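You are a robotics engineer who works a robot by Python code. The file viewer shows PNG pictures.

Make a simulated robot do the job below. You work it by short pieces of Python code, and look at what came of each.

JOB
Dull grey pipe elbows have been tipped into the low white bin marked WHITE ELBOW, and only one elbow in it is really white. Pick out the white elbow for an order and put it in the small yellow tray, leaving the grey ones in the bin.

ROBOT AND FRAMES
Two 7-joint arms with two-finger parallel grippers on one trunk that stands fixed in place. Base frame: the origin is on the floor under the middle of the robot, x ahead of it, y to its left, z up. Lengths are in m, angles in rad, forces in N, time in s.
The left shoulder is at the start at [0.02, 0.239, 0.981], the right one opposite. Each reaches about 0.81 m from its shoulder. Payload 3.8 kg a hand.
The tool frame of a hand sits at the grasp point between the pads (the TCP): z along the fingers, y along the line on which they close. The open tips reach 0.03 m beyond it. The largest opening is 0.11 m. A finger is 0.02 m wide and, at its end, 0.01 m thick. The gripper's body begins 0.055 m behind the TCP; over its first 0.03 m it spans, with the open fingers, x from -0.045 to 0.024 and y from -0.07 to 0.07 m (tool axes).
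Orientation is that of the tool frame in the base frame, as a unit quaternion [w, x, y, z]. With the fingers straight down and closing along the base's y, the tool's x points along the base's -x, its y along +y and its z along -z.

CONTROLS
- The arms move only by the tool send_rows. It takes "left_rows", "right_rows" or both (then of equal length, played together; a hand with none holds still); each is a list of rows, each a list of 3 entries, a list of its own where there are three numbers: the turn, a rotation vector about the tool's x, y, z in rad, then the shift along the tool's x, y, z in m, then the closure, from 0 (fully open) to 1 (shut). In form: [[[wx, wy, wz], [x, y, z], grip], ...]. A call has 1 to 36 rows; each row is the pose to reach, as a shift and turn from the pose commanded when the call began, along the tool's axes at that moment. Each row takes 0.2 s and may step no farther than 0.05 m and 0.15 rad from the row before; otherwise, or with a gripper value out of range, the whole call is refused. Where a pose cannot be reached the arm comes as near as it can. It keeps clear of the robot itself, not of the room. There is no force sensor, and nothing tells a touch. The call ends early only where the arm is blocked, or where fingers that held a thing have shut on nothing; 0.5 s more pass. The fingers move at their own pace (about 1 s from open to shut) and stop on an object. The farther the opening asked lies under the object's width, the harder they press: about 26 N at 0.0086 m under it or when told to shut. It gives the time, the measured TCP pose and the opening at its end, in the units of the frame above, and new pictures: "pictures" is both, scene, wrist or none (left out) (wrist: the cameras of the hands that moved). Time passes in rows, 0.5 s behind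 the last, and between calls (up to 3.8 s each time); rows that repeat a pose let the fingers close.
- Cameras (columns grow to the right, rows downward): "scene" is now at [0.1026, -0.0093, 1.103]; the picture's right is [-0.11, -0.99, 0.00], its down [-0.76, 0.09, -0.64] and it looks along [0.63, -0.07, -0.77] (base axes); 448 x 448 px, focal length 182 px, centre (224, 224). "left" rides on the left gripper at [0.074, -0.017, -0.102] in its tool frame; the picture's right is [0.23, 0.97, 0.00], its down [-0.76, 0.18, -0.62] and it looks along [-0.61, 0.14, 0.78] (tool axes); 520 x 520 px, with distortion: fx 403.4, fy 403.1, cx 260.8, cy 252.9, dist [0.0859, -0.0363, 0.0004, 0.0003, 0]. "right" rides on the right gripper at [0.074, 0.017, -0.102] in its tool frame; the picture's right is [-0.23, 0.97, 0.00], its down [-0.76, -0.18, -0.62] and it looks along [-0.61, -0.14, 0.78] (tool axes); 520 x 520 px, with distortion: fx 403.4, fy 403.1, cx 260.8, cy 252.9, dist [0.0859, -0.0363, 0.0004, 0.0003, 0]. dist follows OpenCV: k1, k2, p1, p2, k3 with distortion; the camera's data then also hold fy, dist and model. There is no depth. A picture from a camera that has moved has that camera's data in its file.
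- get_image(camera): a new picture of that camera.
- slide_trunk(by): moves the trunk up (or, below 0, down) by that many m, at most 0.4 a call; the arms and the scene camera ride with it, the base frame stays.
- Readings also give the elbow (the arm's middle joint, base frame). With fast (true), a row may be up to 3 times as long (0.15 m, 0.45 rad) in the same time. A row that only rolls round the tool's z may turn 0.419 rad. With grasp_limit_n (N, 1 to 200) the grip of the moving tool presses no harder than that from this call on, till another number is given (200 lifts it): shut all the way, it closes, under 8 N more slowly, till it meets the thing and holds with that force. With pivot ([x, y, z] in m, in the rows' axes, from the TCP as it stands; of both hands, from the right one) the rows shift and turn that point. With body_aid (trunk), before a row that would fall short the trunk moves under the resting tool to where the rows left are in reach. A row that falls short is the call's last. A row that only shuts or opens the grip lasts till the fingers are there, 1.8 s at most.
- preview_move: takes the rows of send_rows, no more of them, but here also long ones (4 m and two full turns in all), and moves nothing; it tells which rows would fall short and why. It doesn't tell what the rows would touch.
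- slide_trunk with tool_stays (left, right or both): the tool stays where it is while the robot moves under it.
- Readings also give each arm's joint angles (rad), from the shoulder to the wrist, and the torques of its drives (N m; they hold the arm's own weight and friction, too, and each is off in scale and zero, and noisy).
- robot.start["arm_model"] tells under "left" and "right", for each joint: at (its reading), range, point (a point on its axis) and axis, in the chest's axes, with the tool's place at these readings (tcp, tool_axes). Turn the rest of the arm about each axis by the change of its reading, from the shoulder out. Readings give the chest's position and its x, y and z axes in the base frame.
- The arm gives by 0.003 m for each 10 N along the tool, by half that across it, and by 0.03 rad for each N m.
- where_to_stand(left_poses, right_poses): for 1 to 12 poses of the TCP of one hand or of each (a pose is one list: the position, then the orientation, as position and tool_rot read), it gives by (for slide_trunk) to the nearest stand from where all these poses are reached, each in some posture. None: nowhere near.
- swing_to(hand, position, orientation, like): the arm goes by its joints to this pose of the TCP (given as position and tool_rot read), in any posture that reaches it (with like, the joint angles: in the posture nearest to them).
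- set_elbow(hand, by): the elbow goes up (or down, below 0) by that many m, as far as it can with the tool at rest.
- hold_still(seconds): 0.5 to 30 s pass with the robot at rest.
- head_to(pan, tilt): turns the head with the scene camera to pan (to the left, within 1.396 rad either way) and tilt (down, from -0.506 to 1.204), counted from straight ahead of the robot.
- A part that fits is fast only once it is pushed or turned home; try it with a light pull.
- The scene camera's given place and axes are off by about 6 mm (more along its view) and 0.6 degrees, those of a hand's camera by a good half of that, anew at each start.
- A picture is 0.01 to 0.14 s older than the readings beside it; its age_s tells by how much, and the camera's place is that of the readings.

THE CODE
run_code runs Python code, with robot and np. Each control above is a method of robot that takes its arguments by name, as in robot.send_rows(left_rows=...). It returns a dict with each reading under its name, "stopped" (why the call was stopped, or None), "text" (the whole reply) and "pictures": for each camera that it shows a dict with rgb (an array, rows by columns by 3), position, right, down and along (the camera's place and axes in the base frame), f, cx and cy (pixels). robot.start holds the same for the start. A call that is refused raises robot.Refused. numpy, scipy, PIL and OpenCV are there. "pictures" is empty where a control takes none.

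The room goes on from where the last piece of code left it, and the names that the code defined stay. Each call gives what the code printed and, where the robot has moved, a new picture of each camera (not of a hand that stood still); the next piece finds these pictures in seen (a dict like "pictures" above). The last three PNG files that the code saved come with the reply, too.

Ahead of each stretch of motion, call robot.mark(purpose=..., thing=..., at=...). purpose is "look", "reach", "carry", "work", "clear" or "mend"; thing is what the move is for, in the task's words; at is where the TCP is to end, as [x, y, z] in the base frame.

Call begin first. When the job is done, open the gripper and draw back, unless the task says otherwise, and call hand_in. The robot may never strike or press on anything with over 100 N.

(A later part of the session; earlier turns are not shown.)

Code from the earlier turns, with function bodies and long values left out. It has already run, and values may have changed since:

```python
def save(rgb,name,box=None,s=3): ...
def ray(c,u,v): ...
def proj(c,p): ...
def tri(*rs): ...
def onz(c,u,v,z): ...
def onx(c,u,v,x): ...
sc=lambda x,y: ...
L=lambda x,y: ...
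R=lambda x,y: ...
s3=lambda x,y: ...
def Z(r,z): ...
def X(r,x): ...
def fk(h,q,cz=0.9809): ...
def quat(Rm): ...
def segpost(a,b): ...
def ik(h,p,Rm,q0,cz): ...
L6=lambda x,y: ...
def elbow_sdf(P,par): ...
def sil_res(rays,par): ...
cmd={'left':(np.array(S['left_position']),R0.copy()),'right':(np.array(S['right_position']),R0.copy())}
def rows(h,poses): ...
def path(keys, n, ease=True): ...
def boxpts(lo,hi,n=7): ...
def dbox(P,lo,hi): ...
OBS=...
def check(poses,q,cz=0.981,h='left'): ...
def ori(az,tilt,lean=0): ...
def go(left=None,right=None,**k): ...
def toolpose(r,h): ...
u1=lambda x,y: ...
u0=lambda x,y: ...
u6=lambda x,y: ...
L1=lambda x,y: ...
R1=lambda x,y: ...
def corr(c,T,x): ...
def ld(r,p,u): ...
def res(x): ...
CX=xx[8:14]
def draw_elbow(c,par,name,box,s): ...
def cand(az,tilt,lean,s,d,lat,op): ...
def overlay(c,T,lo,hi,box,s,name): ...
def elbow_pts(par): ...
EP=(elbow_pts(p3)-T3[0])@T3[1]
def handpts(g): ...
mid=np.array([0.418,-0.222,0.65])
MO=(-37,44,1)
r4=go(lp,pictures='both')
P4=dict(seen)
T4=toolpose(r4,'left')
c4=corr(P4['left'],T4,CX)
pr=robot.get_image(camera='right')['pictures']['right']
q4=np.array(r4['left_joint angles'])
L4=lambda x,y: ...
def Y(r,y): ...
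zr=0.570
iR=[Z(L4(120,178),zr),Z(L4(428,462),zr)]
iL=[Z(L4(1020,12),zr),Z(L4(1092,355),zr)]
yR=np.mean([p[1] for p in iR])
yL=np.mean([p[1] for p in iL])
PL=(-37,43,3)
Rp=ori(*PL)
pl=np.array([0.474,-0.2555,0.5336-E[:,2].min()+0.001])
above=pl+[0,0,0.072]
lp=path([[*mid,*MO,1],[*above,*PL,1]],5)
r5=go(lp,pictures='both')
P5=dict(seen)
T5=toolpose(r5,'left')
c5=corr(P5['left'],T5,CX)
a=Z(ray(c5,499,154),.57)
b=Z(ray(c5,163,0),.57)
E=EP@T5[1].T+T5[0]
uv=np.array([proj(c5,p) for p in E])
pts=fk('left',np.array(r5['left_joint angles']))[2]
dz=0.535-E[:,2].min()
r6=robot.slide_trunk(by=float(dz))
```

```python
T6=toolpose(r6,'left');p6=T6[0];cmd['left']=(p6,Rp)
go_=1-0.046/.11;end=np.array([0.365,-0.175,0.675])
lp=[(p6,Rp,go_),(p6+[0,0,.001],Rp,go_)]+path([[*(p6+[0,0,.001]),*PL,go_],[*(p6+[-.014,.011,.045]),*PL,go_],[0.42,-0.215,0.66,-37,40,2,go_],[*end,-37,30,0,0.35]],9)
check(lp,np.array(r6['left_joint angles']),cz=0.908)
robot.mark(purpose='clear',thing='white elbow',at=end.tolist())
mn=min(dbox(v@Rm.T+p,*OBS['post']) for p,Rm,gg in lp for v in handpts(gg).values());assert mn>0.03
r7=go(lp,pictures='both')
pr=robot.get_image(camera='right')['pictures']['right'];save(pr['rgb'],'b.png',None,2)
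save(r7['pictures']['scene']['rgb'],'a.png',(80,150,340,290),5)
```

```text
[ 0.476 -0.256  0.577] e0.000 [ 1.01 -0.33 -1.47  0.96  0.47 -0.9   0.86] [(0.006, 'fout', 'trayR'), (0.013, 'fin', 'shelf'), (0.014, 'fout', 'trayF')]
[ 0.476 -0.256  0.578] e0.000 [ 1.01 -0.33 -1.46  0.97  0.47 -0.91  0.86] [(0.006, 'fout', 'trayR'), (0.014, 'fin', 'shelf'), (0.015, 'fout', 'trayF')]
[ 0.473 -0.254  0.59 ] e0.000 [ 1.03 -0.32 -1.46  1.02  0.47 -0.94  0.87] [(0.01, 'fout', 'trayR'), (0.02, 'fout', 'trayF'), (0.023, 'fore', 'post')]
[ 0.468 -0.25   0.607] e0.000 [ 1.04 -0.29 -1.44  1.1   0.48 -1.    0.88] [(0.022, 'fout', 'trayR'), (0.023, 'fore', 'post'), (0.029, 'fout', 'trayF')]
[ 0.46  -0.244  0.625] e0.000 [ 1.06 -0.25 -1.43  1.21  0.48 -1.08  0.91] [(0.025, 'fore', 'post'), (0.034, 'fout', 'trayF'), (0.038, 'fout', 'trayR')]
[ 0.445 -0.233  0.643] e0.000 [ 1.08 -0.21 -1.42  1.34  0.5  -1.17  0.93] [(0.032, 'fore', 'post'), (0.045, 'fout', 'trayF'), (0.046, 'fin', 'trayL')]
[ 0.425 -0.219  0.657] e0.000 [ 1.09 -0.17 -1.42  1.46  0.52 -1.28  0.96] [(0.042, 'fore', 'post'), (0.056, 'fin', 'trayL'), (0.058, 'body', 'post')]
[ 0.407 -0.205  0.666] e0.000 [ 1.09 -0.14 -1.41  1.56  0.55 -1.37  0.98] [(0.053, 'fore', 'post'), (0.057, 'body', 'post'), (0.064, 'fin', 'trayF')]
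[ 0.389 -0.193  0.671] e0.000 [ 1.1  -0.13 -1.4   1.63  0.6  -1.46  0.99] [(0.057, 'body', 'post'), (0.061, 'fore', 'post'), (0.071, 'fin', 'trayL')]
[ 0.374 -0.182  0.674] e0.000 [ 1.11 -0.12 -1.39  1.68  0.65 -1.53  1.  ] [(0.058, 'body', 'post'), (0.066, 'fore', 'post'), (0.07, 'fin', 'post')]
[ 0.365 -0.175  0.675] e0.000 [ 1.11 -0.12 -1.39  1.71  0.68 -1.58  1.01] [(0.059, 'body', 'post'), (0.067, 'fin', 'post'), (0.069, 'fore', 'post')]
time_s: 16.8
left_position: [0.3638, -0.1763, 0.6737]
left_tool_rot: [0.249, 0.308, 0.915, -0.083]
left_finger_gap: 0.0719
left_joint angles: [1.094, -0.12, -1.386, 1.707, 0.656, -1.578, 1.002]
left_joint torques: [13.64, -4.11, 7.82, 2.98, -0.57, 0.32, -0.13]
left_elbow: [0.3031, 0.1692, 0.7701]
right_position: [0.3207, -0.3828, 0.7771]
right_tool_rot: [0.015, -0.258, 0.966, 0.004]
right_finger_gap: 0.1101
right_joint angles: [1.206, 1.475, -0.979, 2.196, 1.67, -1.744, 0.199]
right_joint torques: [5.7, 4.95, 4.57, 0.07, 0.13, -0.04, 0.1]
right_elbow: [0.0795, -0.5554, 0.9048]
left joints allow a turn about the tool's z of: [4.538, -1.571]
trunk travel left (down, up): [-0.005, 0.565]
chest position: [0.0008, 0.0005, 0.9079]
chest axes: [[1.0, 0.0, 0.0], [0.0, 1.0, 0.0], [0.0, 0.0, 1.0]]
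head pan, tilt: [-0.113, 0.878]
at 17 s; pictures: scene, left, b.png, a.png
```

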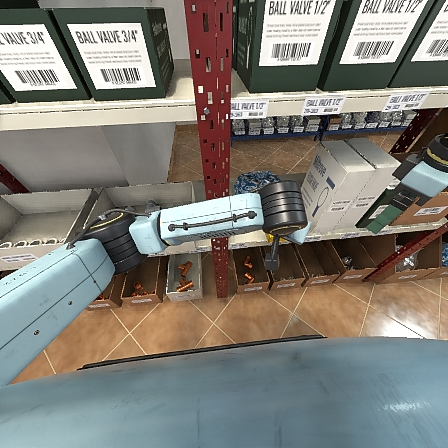

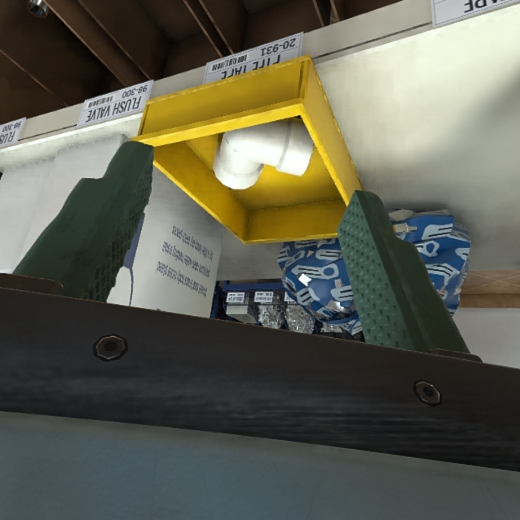

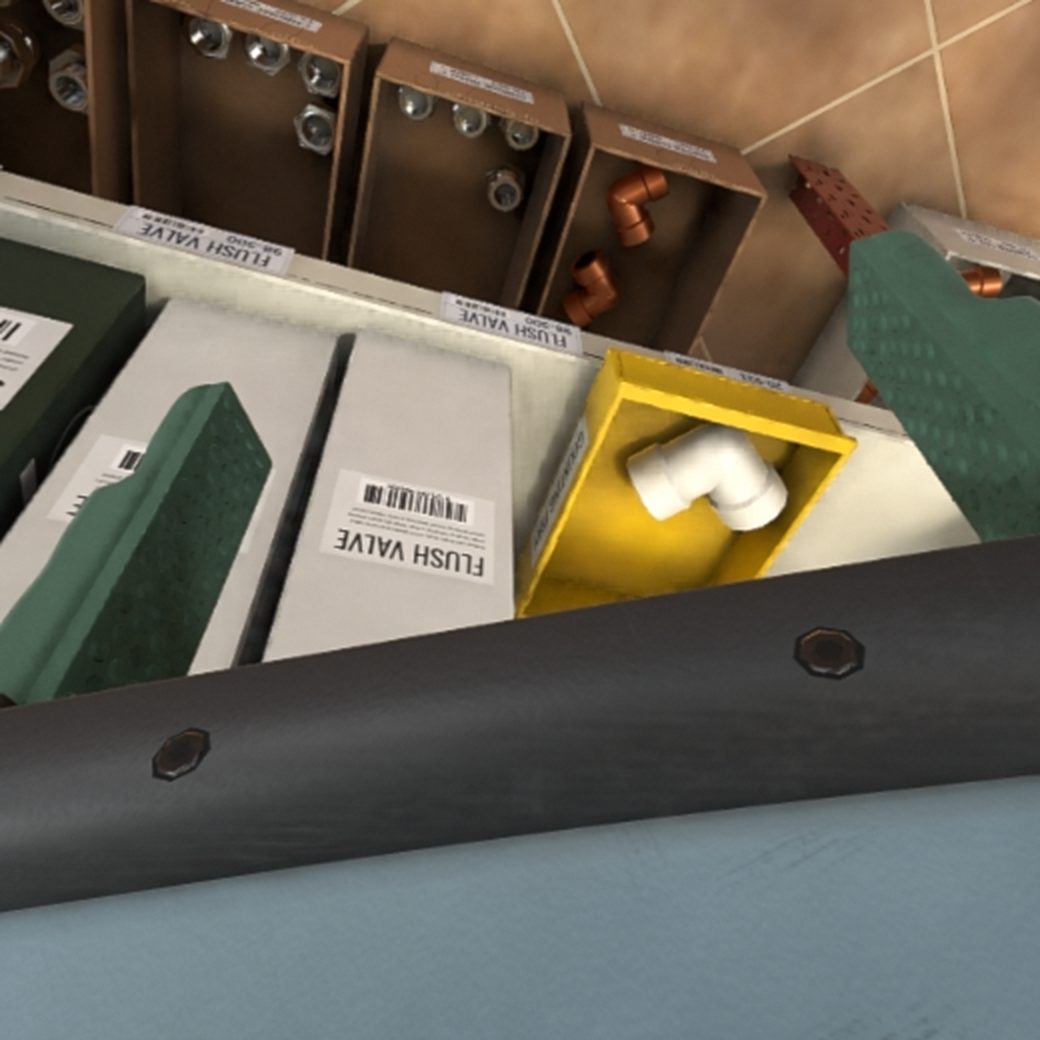

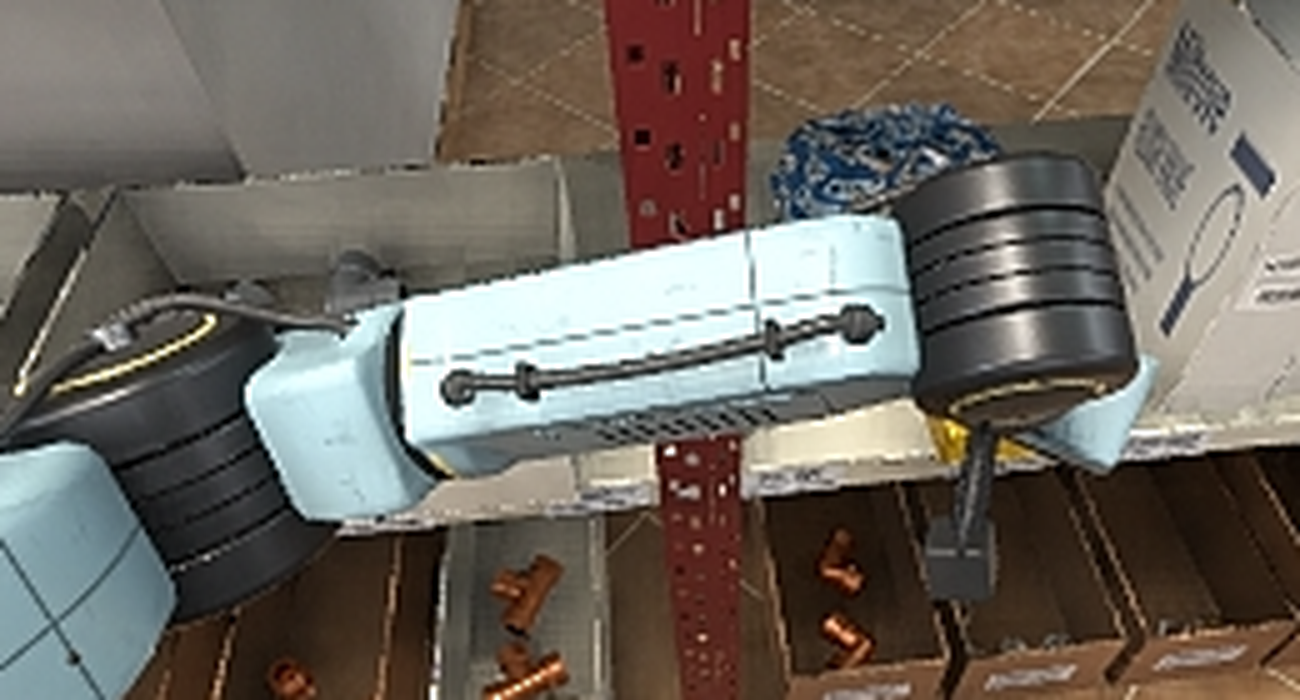

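Request:
hand_in()

```text
Handed in.
```

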